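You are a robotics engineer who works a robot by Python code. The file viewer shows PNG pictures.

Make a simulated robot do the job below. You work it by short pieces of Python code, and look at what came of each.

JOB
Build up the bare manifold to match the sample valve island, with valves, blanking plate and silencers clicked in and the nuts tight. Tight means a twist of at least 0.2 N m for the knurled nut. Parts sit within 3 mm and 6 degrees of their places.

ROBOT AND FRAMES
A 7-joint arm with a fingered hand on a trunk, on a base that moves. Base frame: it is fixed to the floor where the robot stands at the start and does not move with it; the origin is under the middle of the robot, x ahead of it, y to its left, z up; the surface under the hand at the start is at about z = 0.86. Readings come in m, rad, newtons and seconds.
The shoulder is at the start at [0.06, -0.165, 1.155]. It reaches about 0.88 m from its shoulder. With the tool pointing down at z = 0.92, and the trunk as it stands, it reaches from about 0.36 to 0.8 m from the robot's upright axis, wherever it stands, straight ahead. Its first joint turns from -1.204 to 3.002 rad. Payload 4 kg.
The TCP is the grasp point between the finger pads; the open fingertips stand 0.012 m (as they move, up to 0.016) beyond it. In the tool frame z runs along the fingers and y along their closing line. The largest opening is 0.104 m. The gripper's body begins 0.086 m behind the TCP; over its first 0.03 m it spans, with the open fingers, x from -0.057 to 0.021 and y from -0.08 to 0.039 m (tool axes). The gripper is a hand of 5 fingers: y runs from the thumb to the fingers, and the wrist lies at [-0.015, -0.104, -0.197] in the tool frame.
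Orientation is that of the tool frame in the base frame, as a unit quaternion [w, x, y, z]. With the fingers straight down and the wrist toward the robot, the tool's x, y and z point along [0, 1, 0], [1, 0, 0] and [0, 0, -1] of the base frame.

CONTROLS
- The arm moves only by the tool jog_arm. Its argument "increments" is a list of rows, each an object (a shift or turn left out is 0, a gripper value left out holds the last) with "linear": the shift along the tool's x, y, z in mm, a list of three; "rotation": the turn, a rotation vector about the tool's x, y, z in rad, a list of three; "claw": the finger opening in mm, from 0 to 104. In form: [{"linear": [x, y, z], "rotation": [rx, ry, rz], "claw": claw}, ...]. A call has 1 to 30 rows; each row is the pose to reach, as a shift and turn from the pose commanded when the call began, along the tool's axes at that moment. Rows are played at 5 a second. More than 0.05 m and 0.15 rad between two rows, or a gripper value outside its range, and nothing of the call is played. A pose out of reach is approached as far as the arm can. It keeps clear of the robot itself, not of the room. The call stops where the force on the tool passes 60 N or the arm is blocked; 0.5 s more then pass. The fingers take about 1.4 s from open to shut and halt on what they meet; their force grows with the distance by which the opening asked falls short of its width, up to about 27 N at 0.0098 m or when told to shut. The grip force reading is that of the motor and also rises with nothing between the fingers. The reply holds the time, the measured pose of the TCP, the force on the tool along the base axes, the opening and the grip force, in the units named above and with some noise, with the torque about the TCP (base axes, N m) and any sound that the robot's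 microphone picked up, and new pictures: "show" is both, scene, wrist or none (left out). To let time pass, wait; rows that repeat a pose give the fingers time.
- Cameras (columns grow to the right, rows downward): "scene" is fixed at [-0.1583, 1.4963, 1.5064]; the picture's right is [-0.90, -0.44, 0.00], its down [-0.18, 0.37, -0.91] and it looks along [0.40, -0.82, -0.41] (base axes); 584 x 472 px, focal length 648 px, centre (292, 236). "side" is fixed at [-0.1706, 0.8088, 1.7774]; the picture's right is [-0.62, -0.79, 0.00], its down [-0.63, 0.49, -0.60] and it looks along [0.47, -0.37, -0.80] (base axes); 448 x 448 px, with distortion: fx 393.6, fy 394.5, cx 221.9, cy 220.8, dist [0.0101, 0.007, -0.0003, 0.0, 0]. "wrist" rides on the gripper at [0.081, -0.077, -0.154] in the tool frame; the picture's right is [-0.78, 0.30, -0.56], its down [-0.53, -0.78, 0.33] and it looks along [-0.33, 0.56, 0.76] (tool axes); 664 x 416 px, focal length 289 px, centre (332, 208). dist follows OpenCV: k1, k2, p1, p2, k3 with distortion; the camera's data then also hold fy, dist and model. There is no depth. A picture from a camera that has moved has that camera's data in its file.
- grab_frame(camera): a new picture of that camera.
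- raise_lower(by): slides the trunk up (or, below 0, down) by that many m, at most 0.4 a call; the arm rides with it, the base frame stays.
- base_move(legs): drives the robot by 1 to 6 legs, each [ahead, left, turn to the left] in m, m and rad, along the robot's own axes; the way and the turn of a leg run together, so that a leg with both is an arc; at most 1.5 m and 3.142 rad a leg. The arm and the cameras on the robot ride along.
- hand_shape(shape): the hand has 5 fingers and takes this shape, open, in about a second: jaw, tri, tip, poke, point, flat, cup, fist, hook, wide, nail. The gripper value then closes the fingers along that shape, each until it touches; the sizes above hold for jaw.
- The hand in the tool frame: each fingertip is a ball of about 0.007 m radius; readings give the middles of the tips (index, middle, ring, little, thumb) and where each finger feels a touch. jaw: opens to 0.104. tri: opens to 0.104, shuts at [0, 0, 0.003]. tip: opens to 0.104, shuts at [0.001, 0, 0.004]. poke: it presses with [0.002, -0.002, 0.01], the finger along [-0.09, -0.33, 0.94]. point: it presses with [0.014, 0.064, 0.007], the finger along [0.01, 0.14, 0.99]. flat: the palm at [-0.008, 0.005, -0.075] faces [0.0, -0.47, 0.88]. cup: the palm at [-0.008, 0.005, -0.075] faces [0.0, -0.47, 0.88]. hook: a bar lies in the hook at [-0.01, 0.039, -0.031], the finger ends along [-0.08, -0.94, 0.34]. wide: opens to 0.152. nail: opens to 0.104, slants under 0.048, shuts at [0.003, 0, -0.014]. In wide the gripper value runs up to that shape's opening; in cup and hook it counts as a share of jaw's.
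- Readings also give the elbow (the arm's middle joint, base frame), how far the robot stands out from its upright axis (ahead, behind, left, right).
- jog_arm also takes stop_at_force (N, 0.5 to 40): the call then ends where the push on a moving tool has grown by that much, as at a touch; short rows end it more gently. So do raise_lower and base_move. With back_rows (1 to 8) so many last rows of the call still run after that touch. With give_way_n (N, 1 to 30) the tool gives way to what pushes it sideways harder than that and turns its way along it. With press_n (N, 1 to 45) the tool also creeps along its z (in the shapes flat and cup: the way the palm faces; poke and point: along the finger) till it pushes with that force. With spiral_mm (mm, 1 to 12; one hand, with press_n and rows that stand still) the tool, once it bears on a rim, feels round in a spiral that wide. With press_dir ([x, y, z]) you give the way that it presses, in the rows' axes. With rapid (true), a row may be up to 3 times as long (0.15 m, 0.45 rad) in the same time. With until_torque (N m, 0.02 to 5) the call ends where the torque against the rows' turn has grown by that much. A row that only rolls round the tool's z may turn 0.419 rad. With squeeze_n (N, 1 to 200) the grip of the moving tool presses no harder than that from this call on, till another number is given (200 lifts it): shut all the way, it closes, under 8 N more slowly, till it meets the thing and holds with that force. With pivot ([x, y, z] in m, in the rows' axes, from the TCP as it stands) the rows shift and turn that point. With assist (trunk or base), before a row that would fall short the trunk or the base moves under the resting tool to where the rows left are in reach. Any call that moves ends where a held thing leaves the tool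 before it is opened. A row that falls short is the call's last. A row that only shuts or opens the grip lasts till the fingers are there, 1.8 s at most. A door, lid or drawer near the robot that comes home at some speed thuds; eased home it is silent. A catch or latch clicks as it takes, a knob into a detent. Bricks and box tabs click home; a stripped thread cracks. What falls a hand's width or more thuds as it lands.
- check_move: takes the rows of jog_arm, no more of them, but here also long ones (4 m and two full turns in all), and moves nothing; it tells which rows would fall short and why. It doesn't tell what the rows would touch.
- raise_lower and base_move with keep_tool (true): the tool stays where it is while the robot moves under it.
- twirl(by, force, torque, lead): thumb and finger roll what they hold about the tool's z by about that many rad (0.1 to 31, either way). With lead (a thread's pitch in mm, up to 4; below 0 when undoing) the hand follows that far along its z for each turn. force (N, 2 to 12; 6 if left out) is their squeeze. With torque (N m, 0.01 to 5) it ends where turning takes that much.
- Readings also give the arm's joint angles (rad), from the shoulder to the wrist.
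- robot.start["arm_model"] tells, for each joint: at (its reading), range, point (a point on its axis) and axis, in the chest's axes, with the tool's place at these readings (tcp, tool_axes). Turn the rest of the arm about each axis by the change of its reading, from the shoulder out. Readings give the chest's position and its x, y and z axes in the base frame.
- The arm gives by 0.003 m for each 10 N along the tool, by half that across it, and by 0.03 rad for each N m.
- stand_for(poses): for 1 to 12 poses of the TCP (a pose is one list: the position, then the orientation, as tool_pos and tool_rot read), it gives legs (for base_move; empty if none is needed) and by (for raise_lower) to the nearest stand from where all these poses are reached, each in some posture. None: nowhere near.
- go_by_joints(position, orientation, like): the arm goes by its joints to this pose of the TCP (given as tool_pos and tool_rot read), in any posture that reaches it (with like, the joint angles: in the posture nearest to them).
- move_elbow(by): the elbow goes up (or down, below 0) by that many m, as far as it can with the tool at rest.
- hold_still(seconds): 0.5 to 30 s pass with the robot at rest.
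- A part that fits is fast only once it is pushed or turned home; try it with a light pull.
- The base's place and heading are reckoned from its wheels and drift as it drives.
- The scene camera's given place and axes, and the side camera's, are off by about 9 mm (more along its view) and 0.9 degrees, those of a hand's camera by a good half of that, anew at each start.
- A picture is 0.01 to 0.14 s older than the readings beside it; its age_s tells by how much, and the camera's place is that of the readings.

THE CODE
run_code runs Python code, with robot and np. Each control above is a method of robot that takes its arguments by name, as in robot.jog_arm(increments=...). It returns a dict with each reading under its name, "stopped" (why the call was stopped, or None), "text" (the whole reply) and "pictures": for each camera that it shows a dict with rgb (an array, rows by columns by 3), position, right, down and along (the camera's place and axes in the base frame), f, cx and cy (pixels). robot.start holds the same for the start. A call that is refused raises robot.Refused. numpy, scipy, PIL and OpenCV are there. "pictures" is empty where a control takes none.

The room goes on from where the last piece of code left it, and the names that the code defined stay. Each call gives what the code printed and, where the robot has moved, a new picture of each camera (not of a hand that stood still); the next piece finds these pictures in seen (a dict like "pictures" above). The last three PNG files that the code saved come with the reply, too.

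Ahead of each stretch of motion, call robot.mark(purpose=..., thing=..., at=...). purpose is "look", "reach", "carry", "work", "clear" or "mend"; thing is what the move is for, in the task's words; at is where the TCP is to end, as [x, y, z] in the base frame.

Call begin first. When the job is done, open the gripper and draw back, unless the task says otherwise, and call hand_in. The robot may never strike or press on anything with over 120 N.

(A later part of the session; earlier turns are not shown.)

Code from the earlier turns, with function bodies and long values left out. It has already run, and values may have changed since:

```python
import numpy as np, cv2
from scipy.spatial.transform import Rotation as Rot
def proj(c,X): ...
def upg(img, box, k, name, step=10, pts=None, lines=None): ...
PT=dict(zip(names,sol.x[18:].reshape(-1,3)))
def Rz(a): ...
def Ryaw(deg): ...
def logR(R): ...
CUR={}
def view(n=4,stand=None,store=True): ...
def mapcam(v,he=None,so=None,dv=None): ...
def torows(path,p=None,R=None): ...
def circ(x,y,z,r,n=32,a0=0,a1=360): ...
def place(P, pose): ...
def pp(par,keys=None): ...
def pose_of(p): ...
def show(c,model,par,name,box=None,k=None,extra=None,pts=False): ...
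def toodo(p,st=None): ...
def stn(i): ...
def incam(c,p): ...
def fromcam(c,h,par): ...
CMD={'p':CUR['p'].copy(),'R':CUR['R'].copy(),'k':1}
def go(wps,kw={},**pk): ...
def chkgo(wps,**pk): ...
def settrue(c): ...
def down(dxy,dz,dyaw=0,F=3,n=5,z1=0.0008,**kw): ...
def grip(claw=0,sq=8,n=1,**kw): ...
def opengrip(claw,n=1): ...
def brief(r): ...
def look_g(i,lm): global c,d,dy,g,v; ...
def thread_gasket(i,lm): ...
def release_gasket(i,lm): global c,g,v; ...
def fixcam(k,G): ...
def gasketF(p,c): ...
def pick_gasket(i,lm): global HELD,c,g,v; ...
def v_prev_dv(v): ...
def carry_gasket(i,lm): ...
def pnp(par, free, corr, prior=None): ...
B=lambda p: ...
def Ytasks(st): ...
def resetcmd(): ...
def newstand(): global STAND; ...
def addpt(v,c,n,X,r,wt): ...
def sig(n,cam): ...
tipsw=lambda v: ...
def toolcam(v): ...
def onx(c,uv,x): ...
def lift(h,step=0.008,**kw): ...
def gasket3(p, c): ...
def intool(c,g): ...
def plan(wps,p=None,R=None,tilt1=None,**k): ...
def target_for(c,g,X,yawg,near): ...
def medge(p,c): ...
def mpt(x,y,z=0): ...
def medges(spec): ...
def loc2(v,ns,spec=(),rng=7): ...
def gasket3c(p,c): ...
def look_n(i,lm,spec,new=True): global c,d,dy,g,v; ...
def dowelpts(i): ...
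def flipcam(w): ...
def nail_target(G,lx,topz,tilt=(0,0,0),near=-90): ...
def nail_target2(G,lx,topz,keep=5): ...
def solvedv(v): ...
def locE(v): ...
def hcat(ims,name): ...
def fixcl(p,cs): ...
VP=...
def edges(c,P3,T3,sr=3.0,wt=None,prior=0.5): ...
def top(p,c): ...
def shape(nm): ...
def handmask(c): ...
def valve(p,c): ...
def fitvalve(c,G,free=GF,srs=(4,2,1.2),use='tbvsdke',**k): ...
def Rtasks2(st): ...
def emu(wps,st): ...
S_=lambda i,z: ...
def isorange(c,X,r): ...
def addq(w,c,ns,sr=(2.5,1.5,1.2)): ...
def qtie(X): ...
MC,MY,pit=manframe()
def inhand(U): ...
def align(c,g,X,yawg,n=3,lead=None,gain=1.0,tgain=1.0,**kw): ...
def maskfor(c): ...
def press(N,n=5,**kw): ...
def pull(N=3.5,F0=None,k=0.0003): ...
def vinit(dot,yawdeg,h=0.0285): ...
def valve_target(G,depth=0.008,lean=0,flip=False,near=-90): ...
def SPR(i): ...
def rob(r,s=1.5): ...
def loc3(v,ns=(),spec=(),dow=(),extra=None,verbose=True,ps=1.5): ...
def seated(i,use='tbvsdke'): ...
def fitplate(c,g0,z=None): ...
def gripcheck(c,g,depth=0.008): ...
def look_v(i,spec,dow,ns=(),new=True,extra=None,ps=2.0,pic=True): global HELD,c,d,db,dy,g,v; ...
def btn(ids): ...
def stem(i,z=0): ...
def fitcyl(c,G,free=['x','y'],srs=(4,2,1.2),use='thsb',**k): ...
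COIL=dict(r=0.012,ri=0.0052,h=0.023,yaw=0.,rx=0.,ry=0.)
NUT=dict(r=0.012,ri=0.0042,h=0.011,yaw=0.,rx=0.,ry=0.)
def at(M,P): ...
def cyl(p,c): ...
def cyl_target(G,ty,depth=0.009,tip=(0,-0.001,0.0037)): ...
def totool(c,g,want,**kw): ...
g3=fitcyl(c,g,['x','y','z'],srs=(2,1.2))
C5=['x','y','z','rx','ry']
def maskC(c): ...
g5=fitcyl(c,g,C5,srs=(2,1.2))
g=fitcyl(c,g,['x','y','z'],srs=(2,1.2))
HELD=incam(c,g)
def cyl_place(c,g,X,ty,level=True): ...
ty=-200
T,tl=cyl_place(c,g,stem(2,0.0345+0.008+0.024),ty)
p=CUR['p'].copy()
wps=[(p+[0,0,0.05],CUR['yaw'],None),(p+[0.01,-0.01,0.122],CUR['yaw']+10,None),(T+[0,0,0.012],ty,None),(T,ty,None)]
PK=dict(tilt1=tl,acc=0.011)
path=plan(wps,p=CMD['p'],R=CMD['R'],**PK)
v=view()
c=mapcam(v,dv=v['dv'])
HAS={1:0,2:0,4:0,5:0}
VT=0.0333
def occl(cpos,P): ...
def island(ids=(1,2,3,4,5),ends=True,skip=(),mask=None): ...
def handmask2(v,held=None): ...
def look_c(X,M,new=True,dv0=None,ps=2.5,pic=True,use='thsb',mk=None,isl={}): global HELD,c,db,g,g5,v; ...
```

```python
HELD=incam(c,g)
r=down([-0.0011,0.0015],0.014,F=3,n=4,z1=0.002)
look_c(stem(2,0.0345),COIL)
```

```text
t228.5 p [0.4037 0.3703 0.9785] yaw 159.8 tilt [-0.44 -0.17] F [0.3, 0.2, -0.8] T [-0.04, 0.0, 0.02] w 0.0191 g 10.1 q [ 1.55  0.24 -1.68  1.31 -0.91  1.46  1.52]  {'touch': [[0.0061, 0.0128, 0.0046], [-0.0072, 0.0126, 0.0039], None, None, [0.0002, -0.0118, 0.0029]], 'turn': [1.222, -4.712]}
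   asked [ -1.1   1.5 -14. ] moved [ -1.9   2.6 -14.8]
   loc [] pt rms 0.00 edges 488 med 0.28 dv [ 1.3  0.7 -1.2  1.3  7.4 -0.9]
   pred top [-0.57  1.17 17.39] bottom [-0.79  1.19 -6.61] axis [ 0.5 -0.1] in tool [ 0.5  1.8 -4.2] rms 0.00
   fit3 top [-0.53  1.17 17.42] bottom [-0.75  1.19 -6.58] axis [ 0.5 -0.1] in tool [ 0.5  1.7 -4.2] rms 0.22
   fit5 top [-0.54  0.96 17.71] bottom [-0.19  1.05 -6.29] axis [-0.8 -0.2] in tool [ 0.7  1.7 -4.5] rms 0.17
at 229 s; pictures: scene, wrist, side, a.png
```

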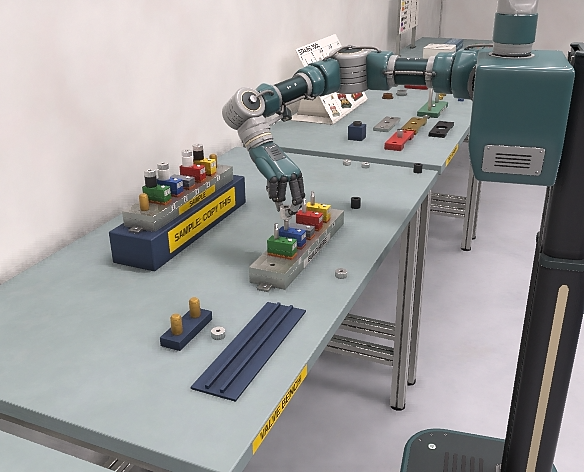

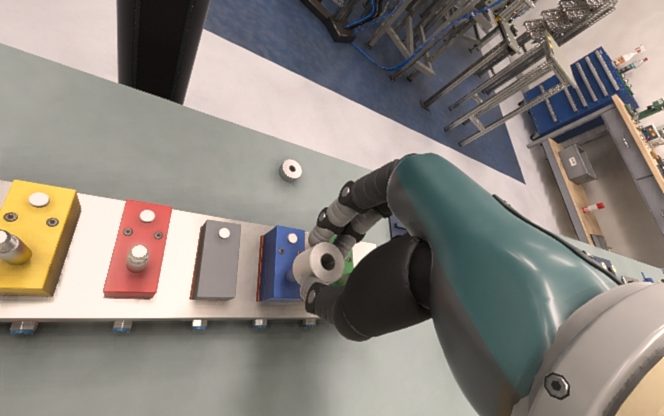

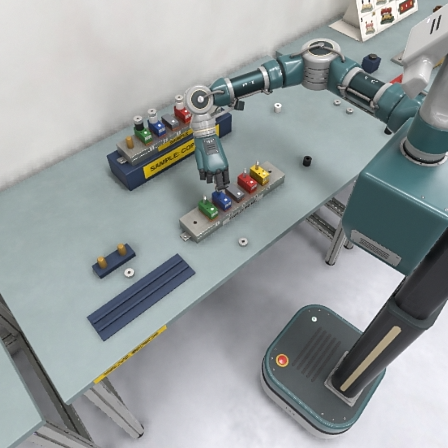

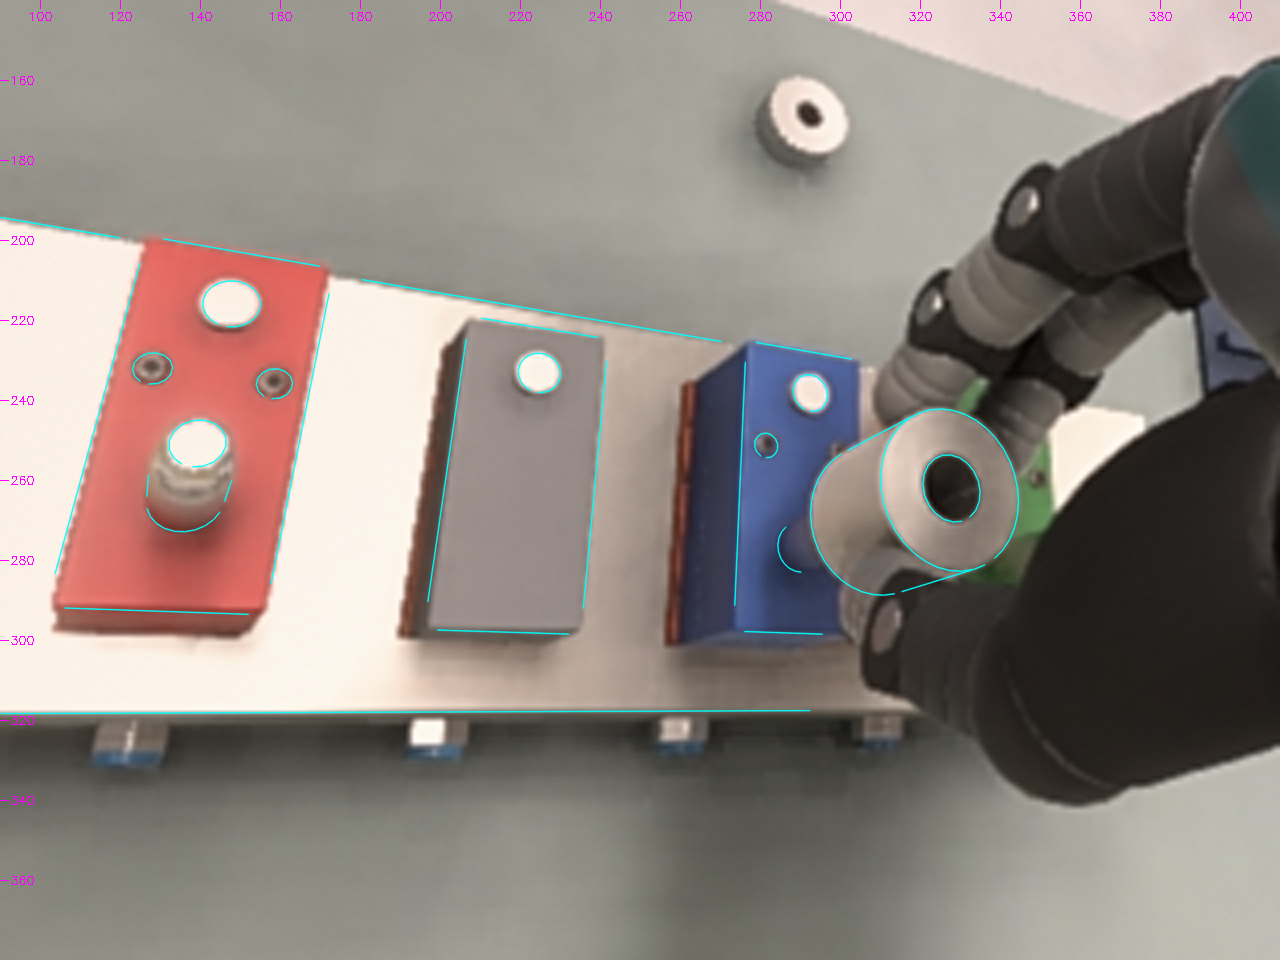

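```python
r=down([0.0003,-0.0006],0.031,F=3.5,n=7,z1=0.002)
look_c(stem(2,0),COIL)
```

```text
t230.9 p [0.4034 0.3705 0.9512] yaw 159.8 tilt [-0.35 -0.1 ] F [0.3, -0.4, 1.1] T [0.02, 0.02, 0.01] w 0.0195 g 10.1 q [ 1.5   0.24 -1.7   1.29 -0.94  1.44  1.49] STOP:stopped in row 8: the force on the tool changed by as much as was asked; the commanded pose now lies on the row's line, as far along as the tool got {'touch': [[0.0055, 0.0102, 0.0038], [-0.0072, 0.0118, 0.0022], None, None, [-0.0002, -0.0119, 0.0023]], 'turn': [1.222, -4.712]}
   asked [  0.3  -0.6 -31. ] moved [ -0.3   0.2 -27.3]
   loc [] pt rms 0.00 edges 408 med 0.30 dv [ 0.5  1.7 -1.   1.2  7.1  0. ]
   pred top [-0.34  0.84 23.34] bottom [-0.57  0.86 -0.66] axis [ 0.6 -0.1] in tool [ 0.5  1.8 -4.2] rms 0.00
   fit3 top [ 0.41  0.14 24.83] bottom [0.17 0.17 0.83] axis [ 0.6 -0.1] in tool [ 0.9  0.8 -5.7] rms 0.26
   fit5 top [ 0.38  0.1  24.89] bottom [0.25 0.16 0.89] axis [ 0.3 -0.1] in tool [ 1.   0.9 -5.7] rms 0.26
at 231 s; pictures: scene, wrist, side, a.png
```

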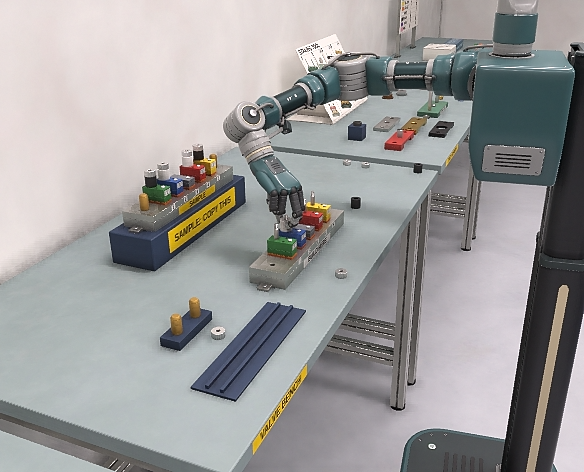

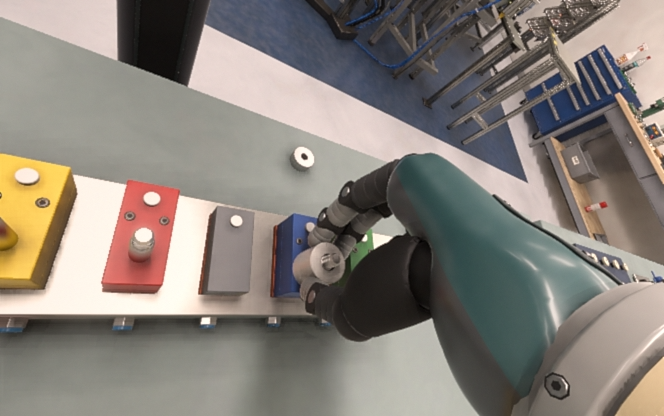

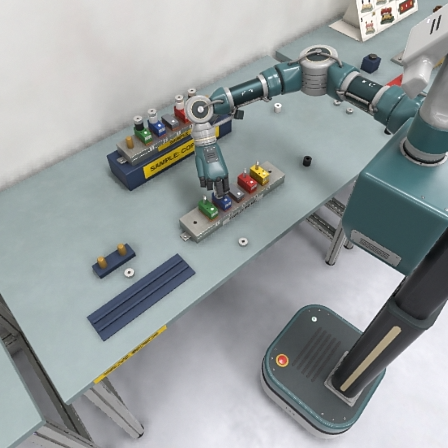

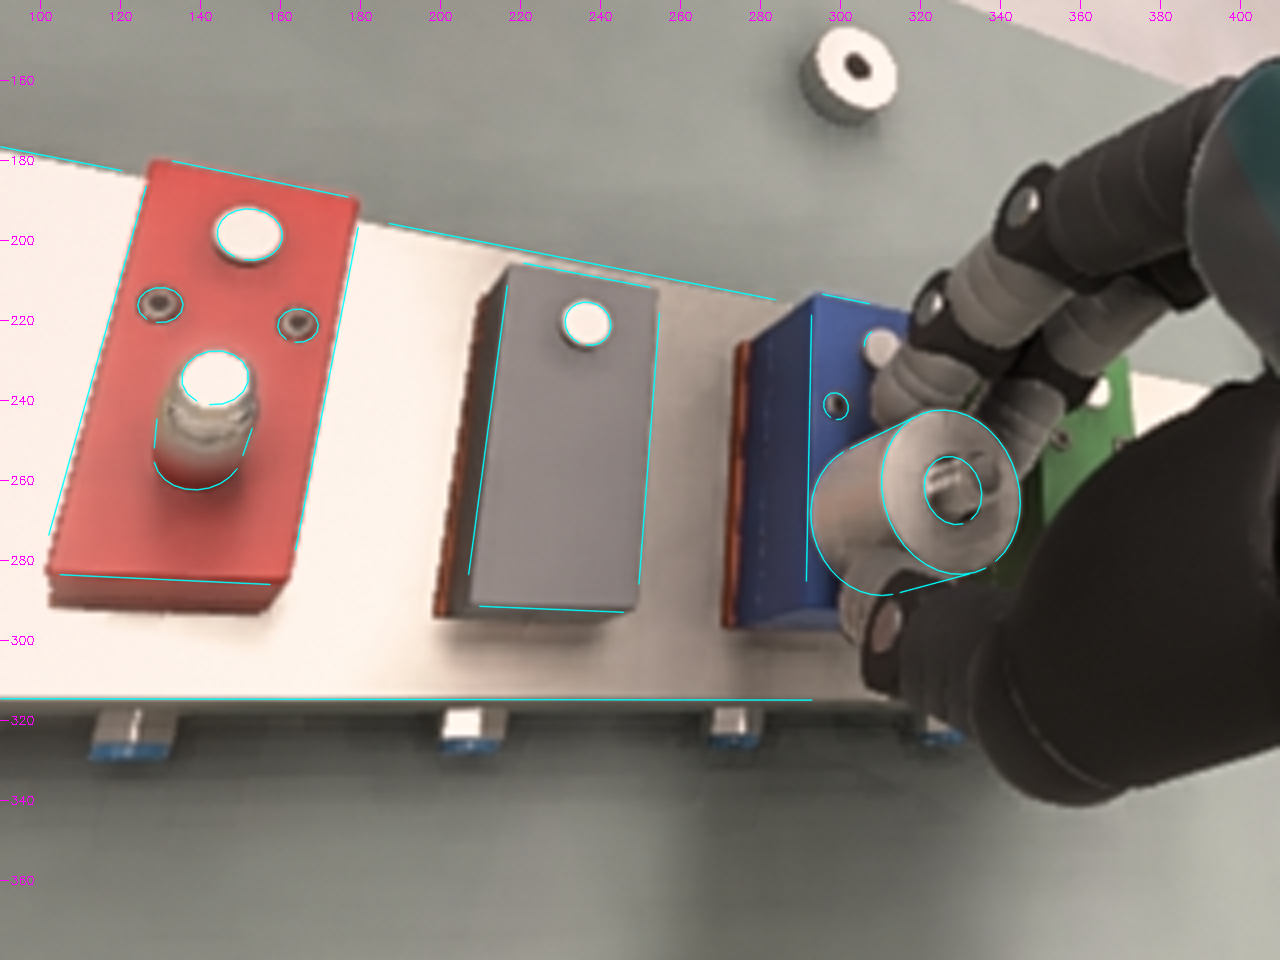

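```python
HAS[2]=1
WC=(0,0.0012,-0.0053)
def go_pick(G,ty,claw,name,frm,open0,via=(),zc=0.998,depth=0.009,tip=(0,0.0012,0.0037),h0=0.026,pk={},run=True):
    T=cyl_target(G,ty,depth,tip);p=CUR['p'].copy();y0=CUR['yaw']
    first=np.array(via[0][0]) if via else T;d=(first-p)[:2];d/=np.linalg.norm(d)
    last=np.array(via[-1][0]) if via else p;e=(T-last)[:2];e/=np.linalg.norm(e)
    wps=[(np.r_[p[:2],min(p[2]+0.032,zc-0.012)],y0,open0),(np.r_[p[:2]+0.015*d,zc],y0+(ty-y0)*0.04,claw)]+[(np.array(a),b,claw) for a,b in via]+[(T+np.r_[-0.012*e,0.075],ty-(ty-y0)*0.03,claw),(T+[0,0,0.05],ty,claw),(T+[0,0,h0],ty,claw)]
    resetcmd();path=plan(wps,p=CMD['p'],R=CMD['R'],**pk);t=robot.check_move(increments=torows(path,CMD['p'],CMD['R']))['text'].split('\n')[0];print(len(path),t)
    if not run or 'every row' not in t:
        for w in path: print(np.round(w[0],3),round(w[3],1))
        return None
    robot.mark(purpose="clear",thing=frm,at=[float(x) for x in p+[0,0,0.035]])
    if open0 is not None: opengrip(open0);resetcmd()
    robot.mark(purpose="reach",thing=name,at=[float(x) for x in T])
    return go(wps,**pk)
def see_cyl(G,mk=None):
    global v,c,g,g3
    v=view();c=mapcam(v);c['mask']=(mk or maskfor)(c)
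    g=fitcyl(c,G,srs=(8,5,3,2,1.2));g3=fitcyl(c,g,['x','y','z'],srs=(2,1.2));pp(g,['x','y','z']);pp(g3,['x','y','z'])
    show(c,cyl,g3,'a.png');print(CUR['fingertips']);print('in tool',np.round(intool(c,g)[0]*1000,1),np.round(intool(c,g3)[0]*1000,1))
G=at(COIL,PT['cbA'])
r=go_pick(G,-185,44,"black coil","white coil",38,via=[((0.385,0.16,0.998),-190)])
see_cyl(G)
```

```text
15 every row is in reach
t232.4 p [0.4034 0.3704 0.9508] yaw 159.8 tilt [-0.35 -0.1 ] F [-0.7, -0.5, -0.5] T [-0.02, 0.02, 0.02] w 0.0387 g 0.1 q [ 1.5   0.24 -1.7   1.29 -0.94  1.44  1.49]  {'mean force': [0.09, 0.15, 0.57], 'turn': [1.222, -4.712]}
t235.9 p [0.3755 0.0292 0.9069] yaw 175.2 tilt [ 0.16 -0.01] F [0.1, -0.1, -0.5] T [-0.03, -0.01, -0.02] w 0.0437 g 0.0 q [ 1.45  1.05 -1.77  1.76 -1.17  1.65  0.94]  {'turn': [2.094, -4.014]}
   err mm [ 1.1 -0.4  1.5]
{'x': 370.85, 'y': 24.82, 'z': 884.74} rms 0.58 n 93 {'x': 0.06, 'y': 0.07}
{'x': 369.73, 'y': 26.23, 'z': 881.45} rms 0.26 n 93 {'x': 0.17, 'y': 0.21, 'z': 0.46}
[[0.0073, 0.0287, 0.0049], [-0.0089, 0.0292, 0.0039], [-0.0251, -0.0068, -0.0553], [-0.036, -0.0089, -0.0614], [-0.0004, -0.0307, 0.0026]]
in tool [-1.   2.4 22. ] [-2.3  3.6 25.3]
at 236 s; pictures: scene, wrist, side, a.png
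```

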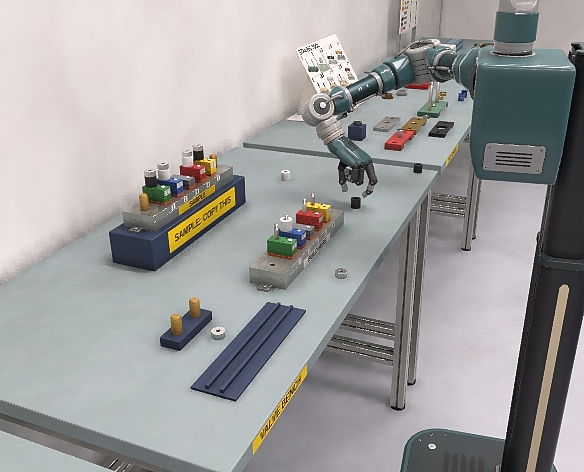

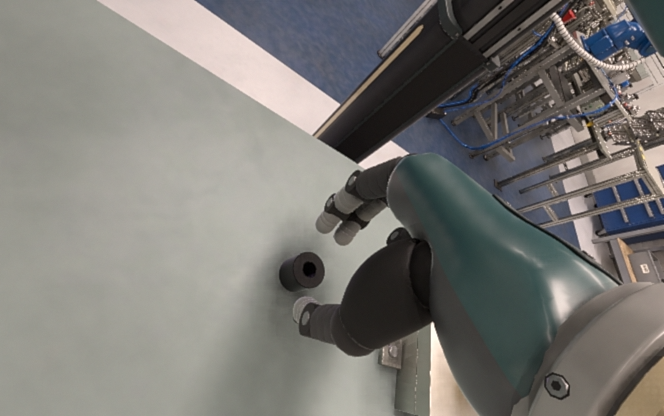

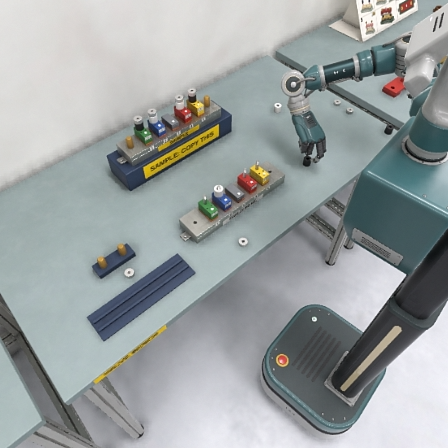

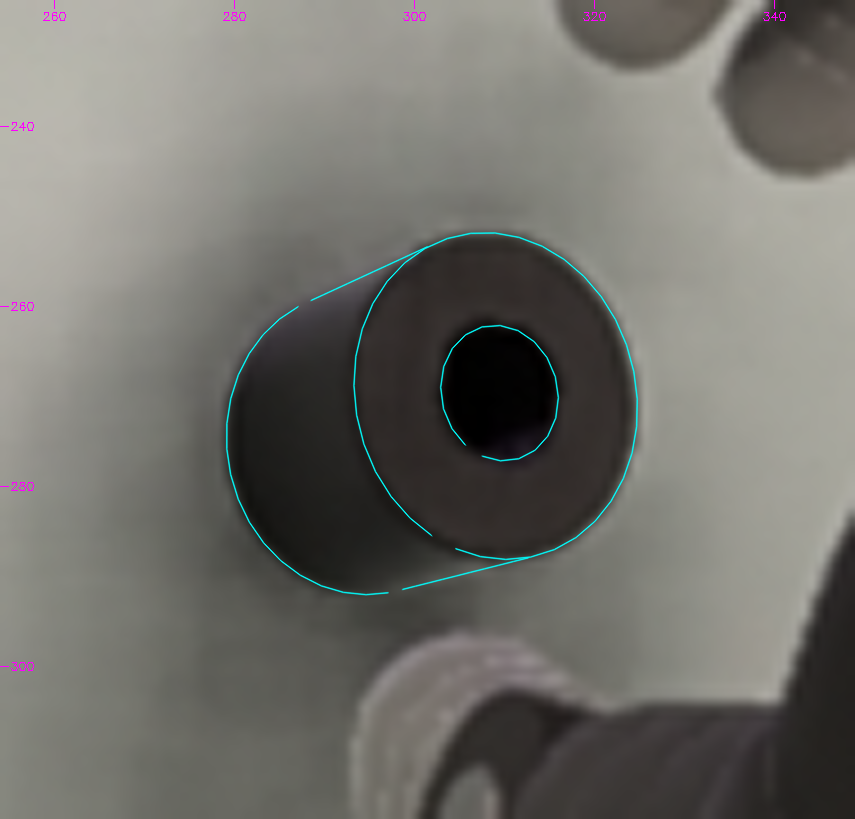

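```python
g=fitcyl(c,g,['x','y','r','ri','h'],srs=(2,1.2));pp(g,['x','y','z','r','ri','h']);print(intool(c,g)[0])
COILB=dict(COIL,r=g['r'],ri=g['ri'],h=g['h'])
r=totool(c,g,WC,n=4,lead=3,claw=39)
v=view();c=mapcam(v);c['mask']=maskfor(c)
g=fitcyl(c,g,srs=(5,3,2,1.2));g3=fitcyl(c,g,['x','y','z'],srs=(2,1.2));pp(g3,['x','y','z'])
show(c,cyl,g3,'a.png');print(CUR['fingertips']);print(intool(c,g)[0],intool(c,g3)[0])
```

```text
{'r': 12.62, 'ri': 5.45, 'h': 24.49, 'x': 370.88, 'y': 24.78, 'z': 884.74} rms 0.24 n 93 {'x': 0.05, 'y': 0.06, 'r': 0.05, 'ri': 0.07, 'h': 0.26}
[-0.0009  0.0024  0.022 ]
t236.9 p [0.3764 0.0291 0.8776] yaw 175.1 tilt [ 0.08 -0.08] F [0.3, -0.4, 0.4] T [-0.02, 0.0, -0.02] w 0.0403 g 0.2 q [ 1.4   1.03 -1.79  1.73 -1.2   1.6   0.92]  {'turn': [2.094, -3.84]}
   asked [ -1.    1.  -27.3] moved [  0.9  -0.1 -29.3]
{'x': 370.92, 'y': 24.14, 'z': 883.46} rms 0.37 n 94 {'x': 0.17, 'y': 0.2, 'z': 0.39}
[[0.0078, 0.0258, 0.0035], [-0.009, 0.0275, 0.0039], [-0.0251, -0.0068, -0.0553], [-0.0372, -0.0076, -0.0613], [-0.0002, -0.0267, 0.0024]]
[ 0.0008  0.0019 -0.0072] [ 0.0002  0.0026 -0.006 ]
at 237 s; pictures: scene, wrist, side, a.png
```

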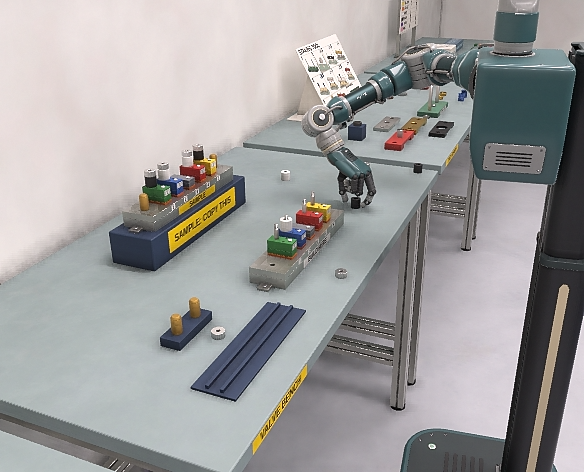

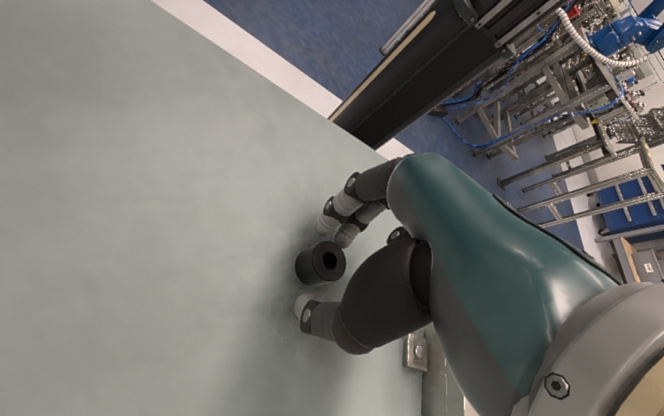

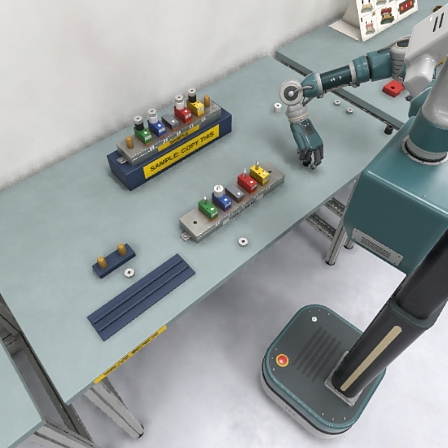

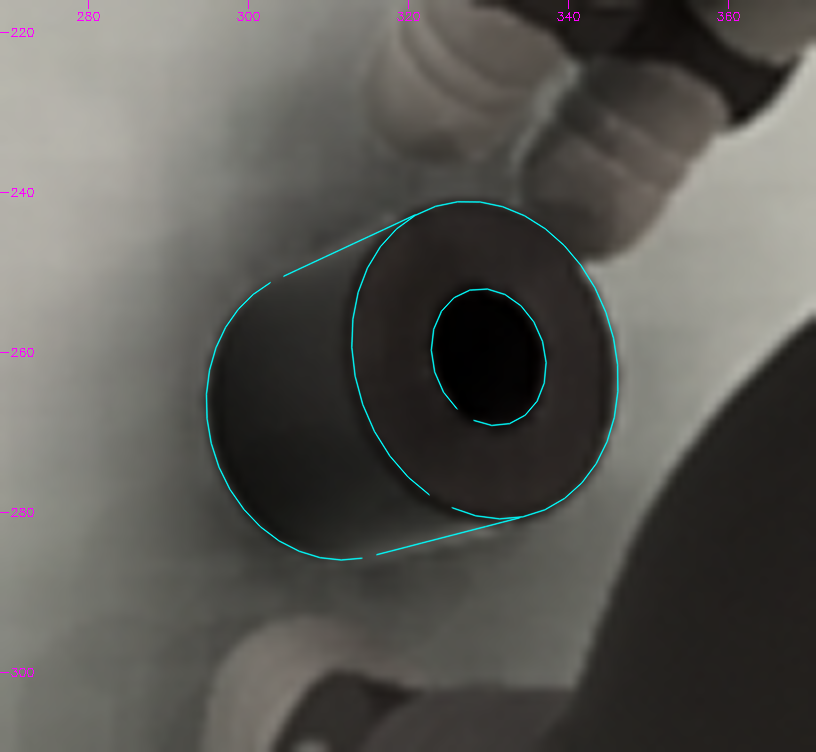

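```python
def grab_cyl(M,sq=10,mk=None,use='thsb'):
    global v,c,g,HELD
    r=grip(0,sq,2)
    v=view();c=mapcam(v);c['mask']=(mk or maskC)(c)
    g=fitcyl(c,g,['x','y'],srs=(4,2,1.2),use=use);pp(g,['x','y','z']);print('in tool',np.round(intool(c,g)[0]*1000,1))
    g5=fitcyl(c,g,C5,srs=(2,1.2),use=use);pp(g5,C5);show(c,cyl,g,'b.png');HELD=incam(c,g)
def carry(X,ty,name,via=(),zc=1.003,end=0.0425,pk={},run=True):
    global T
    T,tl=cyl_place(c,g,X,ty);p=CUR['p'].copy();y0=CUR['yaw'];resetcmd()
    first=np.array(via[0][0]) if via else T;d=(first-p)[:2];d/=np.linalg.norm(d)
    wps=[(p+[0,0,0.045],y0,None),(np.r_[p[:2]+0.04*d,zc-0.005],y0+(ty-y0)*0.1,None)]+[(np.array(a),b,None) for a,b in via]+[(np.r_[T[:2],max(zc,T[2]+0.008)],ty,None),(T,ty,None)]
    PK=dict(dict(tilt1=tl,acc=0.011),**pk)
    path=plan(wps,p=CMD['p'],R=CMD['R'],**PK);t=robot.check_move(increments=torows(path,CMD['p'],CMD['R']))['text'].split('\n')[0];print(len(path),t)
    if not run or 'every row' not in t:
        for w in path: print(np.round(w[0],3),round(w[3],1))
        return None
    robot.mark(purpose="carry",thing=name,at=[float(x) for x in T-[0,0,end]])
    return go(wps,**PK)
grab_cyl(COILB)
assert 0.017<CUR['width']<0.023
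r=carry(stem(5,0.0345+0.008+0.024),-185,"black coil")
look_c(stem(5,0.0345),COILB,dv0=np.array([0.7,1.0,-1,1,5,0])/1000)
```

```text
t238.6 p [0.3763 0.029  0.8781] yaw 175.1 tilt [ 0.16 -0.01] F [-0.3, 0.2, 0.8] T [0.02, 0.03, 0.03] w 0.0186 g 7.5 q [ 1.4   1.03 -1.79  1.73 -1.2   1.6   0.92]  {'mean force': [-0.1, -0.09, 0.05], 'touch': [[0.0055, 0.0097, 0.0045], [-0.0072, 0.0083, 0.0043], None, None, [-0.0014, -0.014, 0.0026]], 'turn': [2.094, -3.84]}
   tips [[0.0077, 0.0152, 0.0045], [-0.0077, 0.0135, 0.004], [-0.0246, -0.0067, -0.0579], [-0.0361, -0.0074, -0.0636], [-0.0005, -0.0191, 0.0028]]
{'x': 374.09, 'y': 22.91, 'z': 884.74} rms 0.35 n 70 {'x': 0.06, 'y': 0.05}
in tool [ 1.1 -0.7 -6.7]
{'rx': 0.42, 'ry': -1.16, 'x': 373.81, 'y': 22.97, 'z': 884.43} rms 0.30 n 70 {'x': 0.24, 'y': 0.28, 'z': 0.5, 'rx': 0.36, 'ry': 0.41}
12 every row is in reach
t241.5 p [0.406  0.2227 0.9891] yaw 175.1 tilt [ 0.16 -0.01] F [0.2, -0.6, -0.5] T [0.0, 0.01, 0.0] w 0.0185 g 6.5 q [ 1.58  0.57 -1.69  1.57 -0.95  1.66  1.25]  {'touch': [[0.0058, 0.0096, 0.0044], [-0.0083, 0.0094, 0.0047], None, None, [-0.0012, -0.0145, 0.003]], 'turn': [1.571, -4.363]}
   err mm [-2.5  1.3 -0.7]
   loc [] pt rms 0.00 edges 203 med 0.19 dv [ 1.5  1.8 -3.   3.1  5.4  0.1]
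   pred top [-2.4   2.   29.81] bottom [-2.58  1.98  5.32] axis [0.4 0. ] in tool [ 1.1 -0.7 -6.7] rms 0.00
   fit3 top [-2.41  2.36 29.59] bottom [-2.59  2.35  5.1 ] axis [0.4 0. ] in tool [ 0.7 -0.7 -6.5] rms 0.30
   fit5 top [-2.09  1.64 30.39] bottom [-2.33  2.37  5.91] axis [ 0.6 -1.7] in tool [ 1.4 -1.1 -7.3] rms 0.29
at 242 s; pictures: scene, wrist, side, b.png, a.png
```

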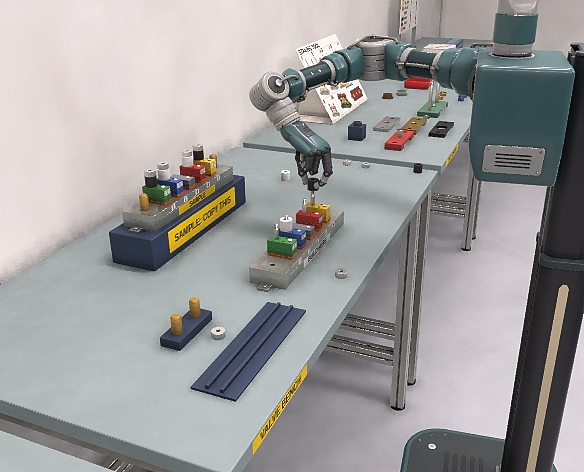

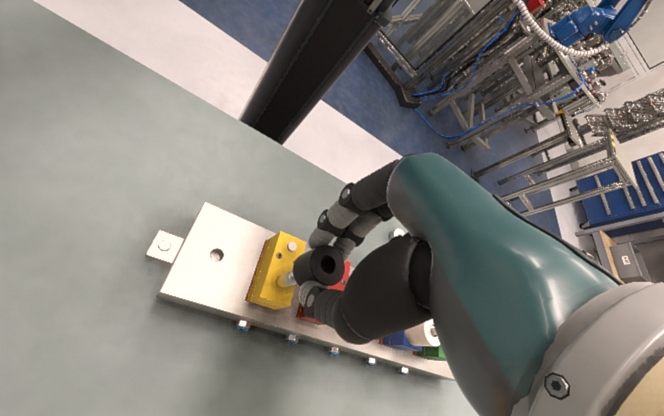

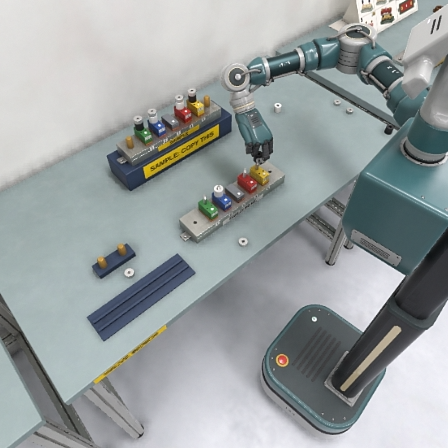

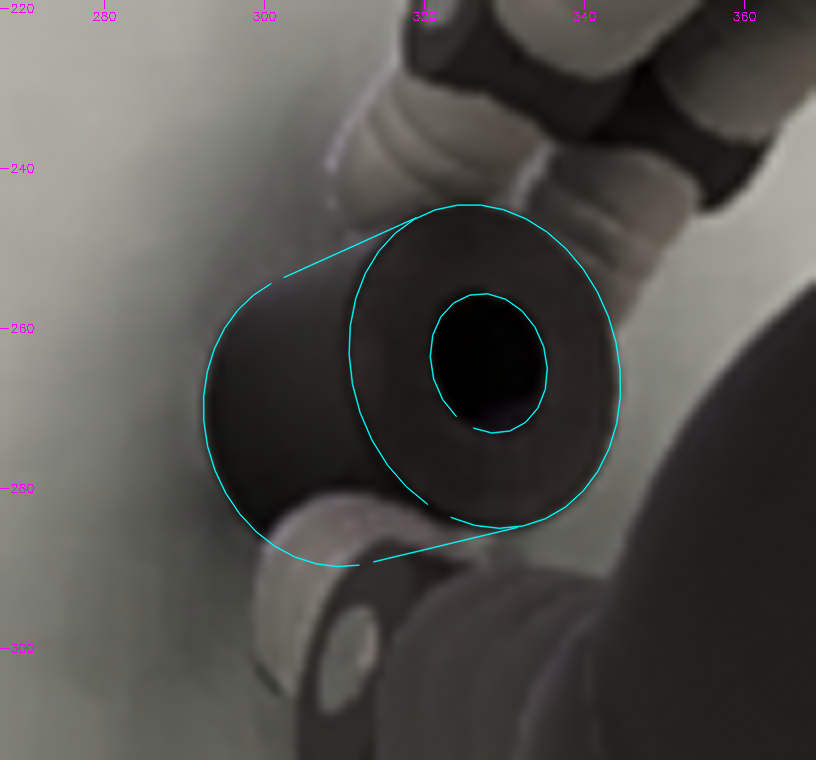

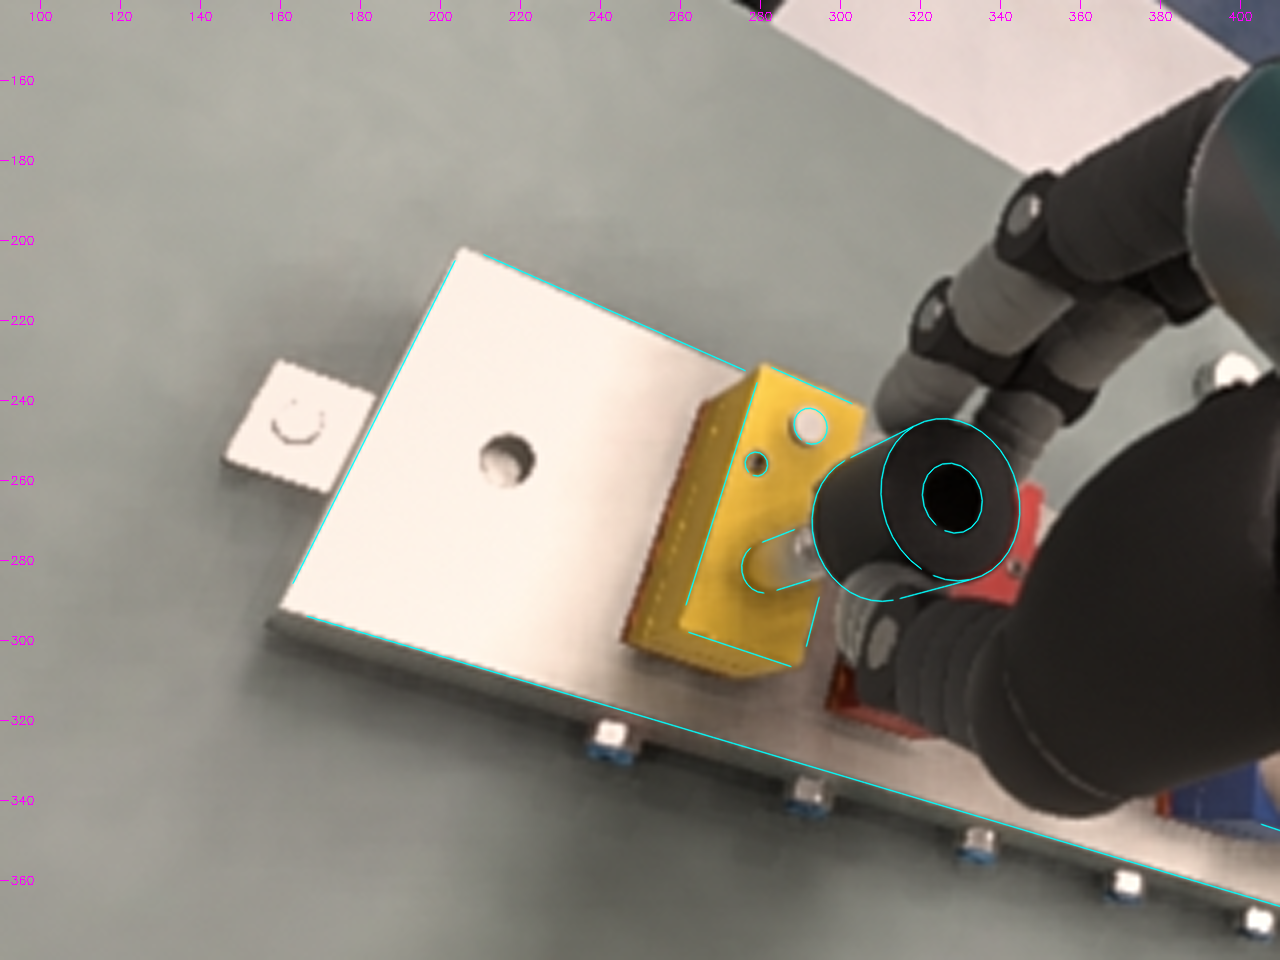

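```python
HELD=incam(c,g)
r=down([0.0019,-0.0016],0.011,F=3,n=4,z1=0.001)
look_c(stem(5,0.0345),COILB)
```

```text
t243.0 p [0.4081 0.2208 0.9786] yaw 175.1 tilt [ 0.16 -0.01] F [-0.6, -0.6, 0.1] T [0.0, -0.02, -0.04] w 0.0183 g 7.0 q [ 1.56  0.57 -1.7   1.55 -0.97  1.65  1.23]  {'touch': [[0.0065, 0.0099, 0.0037], [-0.0083, 0.0094, 0.0043], None, None, [-0.0004, -0.0136, 0.003]], 'turn': [1.571, -4.363]}
   asked [  1.9  -1.6 -11. ] moved [  2.1  -1.9 -10.5]
   loc [] pt rms 0.00 edges 159 med 0.18 dv [ 0.9  1.8 -2.9  2.1 10.8 -1.2]
   pred top [ 0.43  0.84 18.16] bottom [ 0.15  0.83 -6.33] axis [0.7 0. ] in tool [ 0.7 -0.7 -6.5] rms 0.00
   fit3 top [ 0.64  1.27 18.09] bottom [ 0.36  1.26 -6.4 ] axis [0.7 0. ] in tool [ 0.3 -0.9 -6.4] rms 0.35
   fit5 top [ 1.19  0.43 19.17] bottom [ 0.62  1.13 -5.3 ] axis [ 1.3 -1.6] in tool [ 1.1 -1.5 -7.5] rms 0.27
at 243 s; pictures: scene, wrist, side, a.png
```

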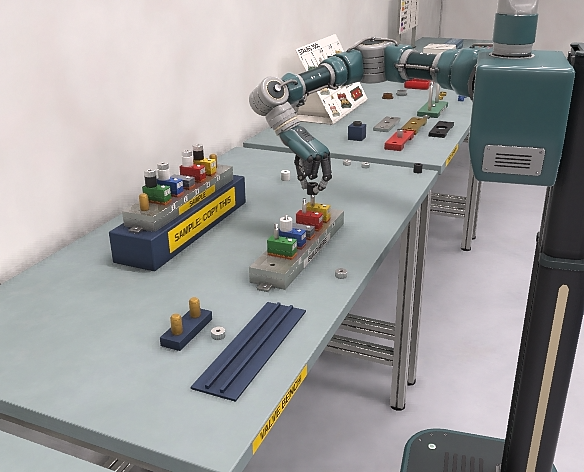

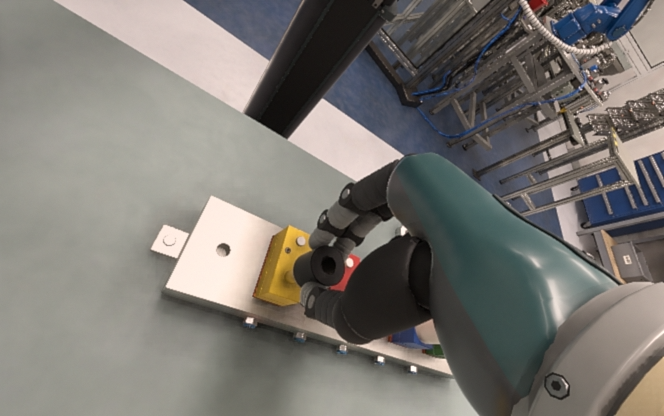

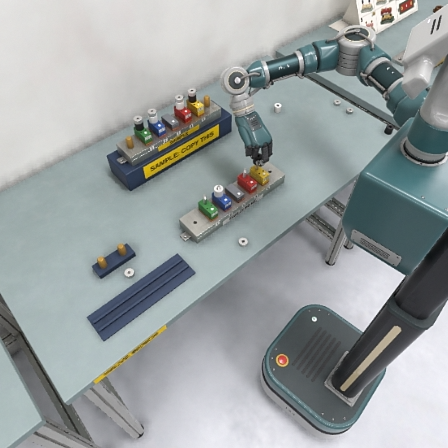

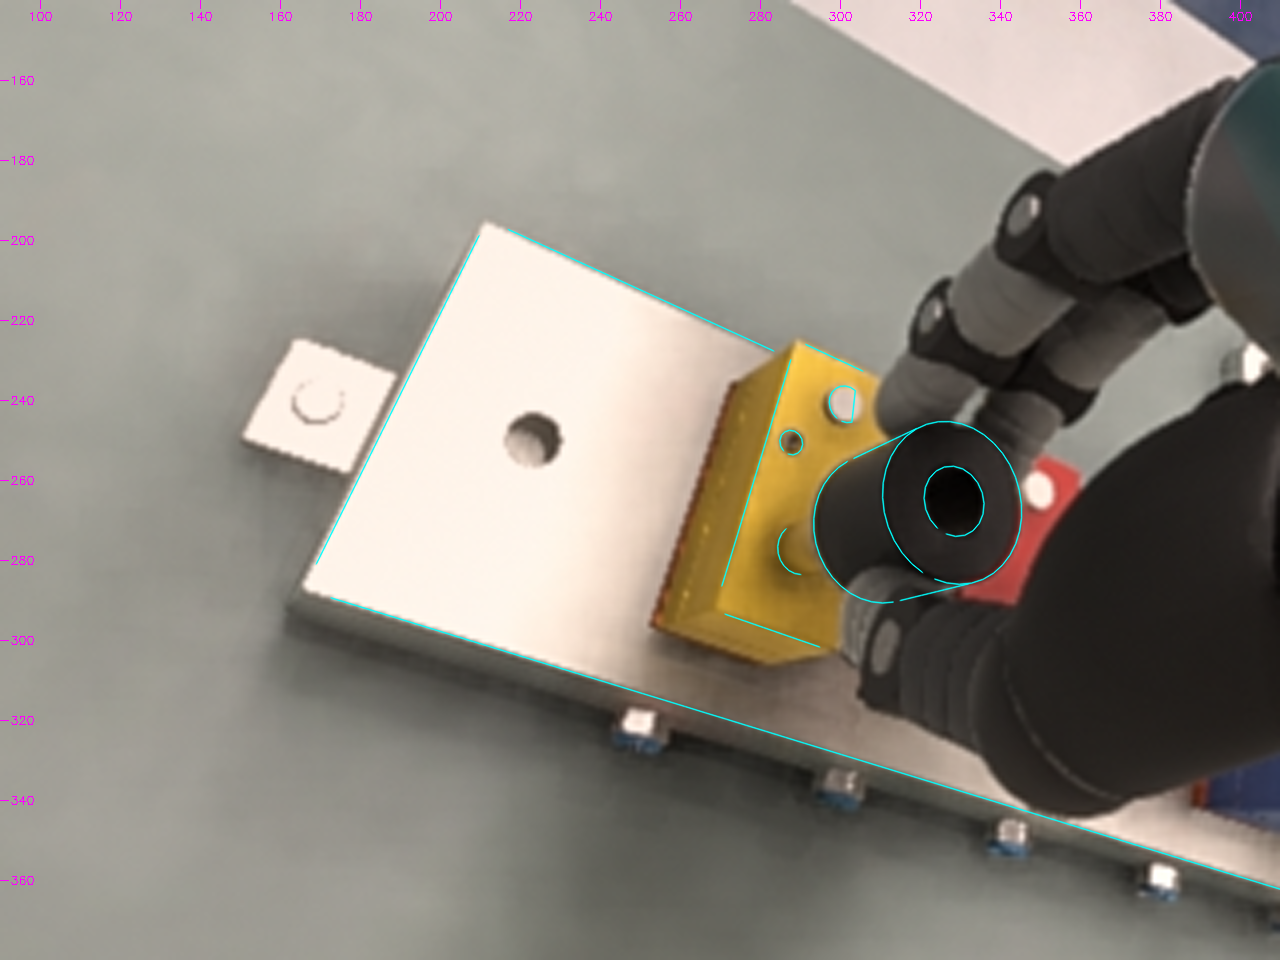

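```python
r=down([-0.0002,-0.0008],0.031,F=3.5,n=7,z1=0.002)
look_c(stem(5,0),COILB)
```

```text
t245.5 p [0.4076 0.2196 0.949 ] yaw 175.1 tilt [ 0.16 -0.01] F [-0.4, 0.0, -0.1] T [0.01, 0.03, -0.01] w 0.0189 g 9.8 q [ 1.52  0.56 -1.72  1.54 -1.01  1.62  1.21] STOP:stopped in row 8: the force on the tool changed by as much as was asked; the commanded pose now lies on the row's line, as far along as the tool got {'touch': [[0.0064, 0.0101, 0.0032], [-0.008, 0.009, 0.0034], None, None, [-0.0009, -0.0142, 0.0026]], 'turn': [1.571, -4.363]}
   asked [ -0.2  -0.8 -31. ] moved [ -0.5  -1.2 -29.6]
   loc [] pt rms 0.00 edges 79 med 0.33 dv [ 0.9  0.9 -1.1  4.3  9.  -0.5]
   pred top [ 0.18 -0.03 24.94] bottom [-0.05  0.03  0.45] axis [ 0.5 -0.1] in tool [ 0.7 -0.7 -6.5] rms 0.00
   fit3 top [-0.46  1.03 23.15] bottom [-0.7   1.09 -1.33] axis [ 0.5 -0.1] in tool [-0.3  0.  -4.7] rms 0.62
   fit5 top [ 0.4   0.06 24.86] bottom [-0.04  0.87  0.39] axis [ 1.  -1.9] in tool [ 0.6 -0.9 -6.4] rms 0.29
at 245 s; pictures: scene, wrist, side, a.png
```

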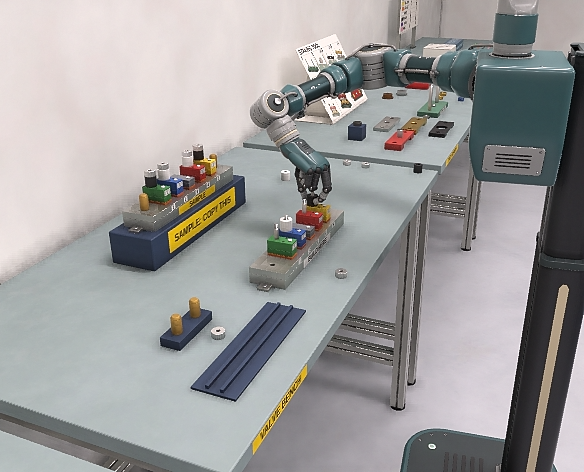

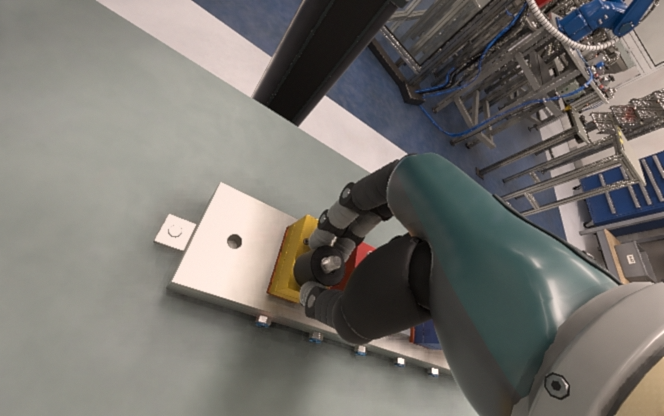

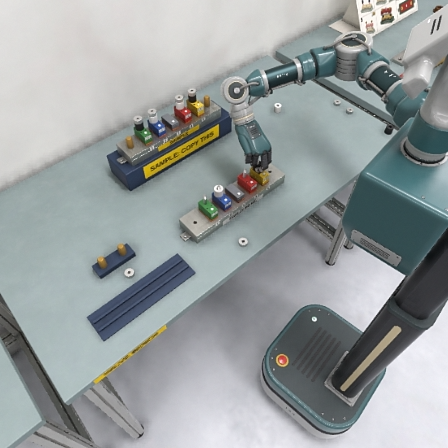

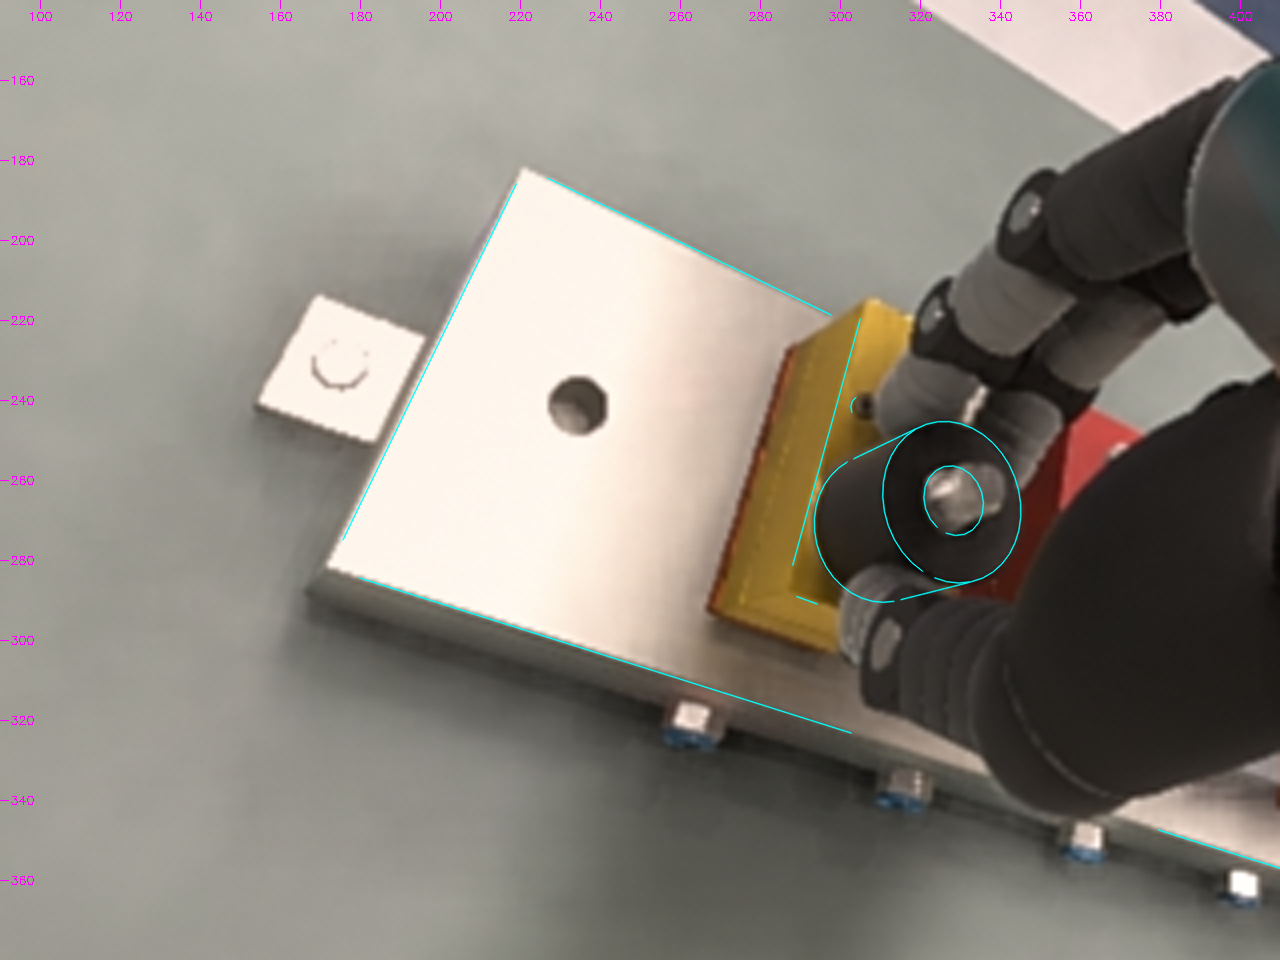

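```python
HAS[5]=1
G=at(COIL,[0.6306,-0.0884,0.8847])
r=go_pick(G,-100,44,"white coil","black coil",38)
see_cyl(G)
```

```text
17 every row is in reach
t247.2 p [0.4077 0.2196 0.9491] yaw 175.1 tilt [ 0.16 -0.01] F [-0.1, 0.7, -0.2] T [0.03, 0.01, -0.01] w 0.0382 g 0.0 q [ 1.52  0.56 -1.72  1.54 -1.01  1.62  1.21]  {'mean force': [0.05, -0.08, -0.04], 'turn': [1.571, -4.363]}
t251.6 p [ 0.6332 -0.0811  0.9075] yaw -99.9 tilt [0.12 0.1 ] F [-0.1, -0.7, 0.2] T [0.02, -0.02, -0.04] w 0.0437 g 0.1 q [ 1.65  0.63 -2.19  0.99 -1.7   1.54 -0.85]  {'turn': [0.524, -1.745]}
   err mm [1.2 1.2 2.1]
{'x': 631.28, 'y': -88.6, 'z': 884.7} rms 0.22 n 93 {'x': 0.05, 'y': 0.04}
{'x': 630.53, 'y': -89.09, 'z': 883.13} rms 0.14 n 93 {'x': 0.19, 'y': 0.13, 'z': 0.4}
[[0.008, 0.0285, 0.0044], [-0.0087, 0.0285, 0.0044], [-0.0253, -0.0068, -0.0552], [-0.0359, -0.0087, -0.0613], [0.0, -0.0304, 0.0021]]
in tool [-0.8  1.9 22.1] [-1.4  2.5 23.6]
at 252 s; pictures: scene, wrist, side, a.png
```

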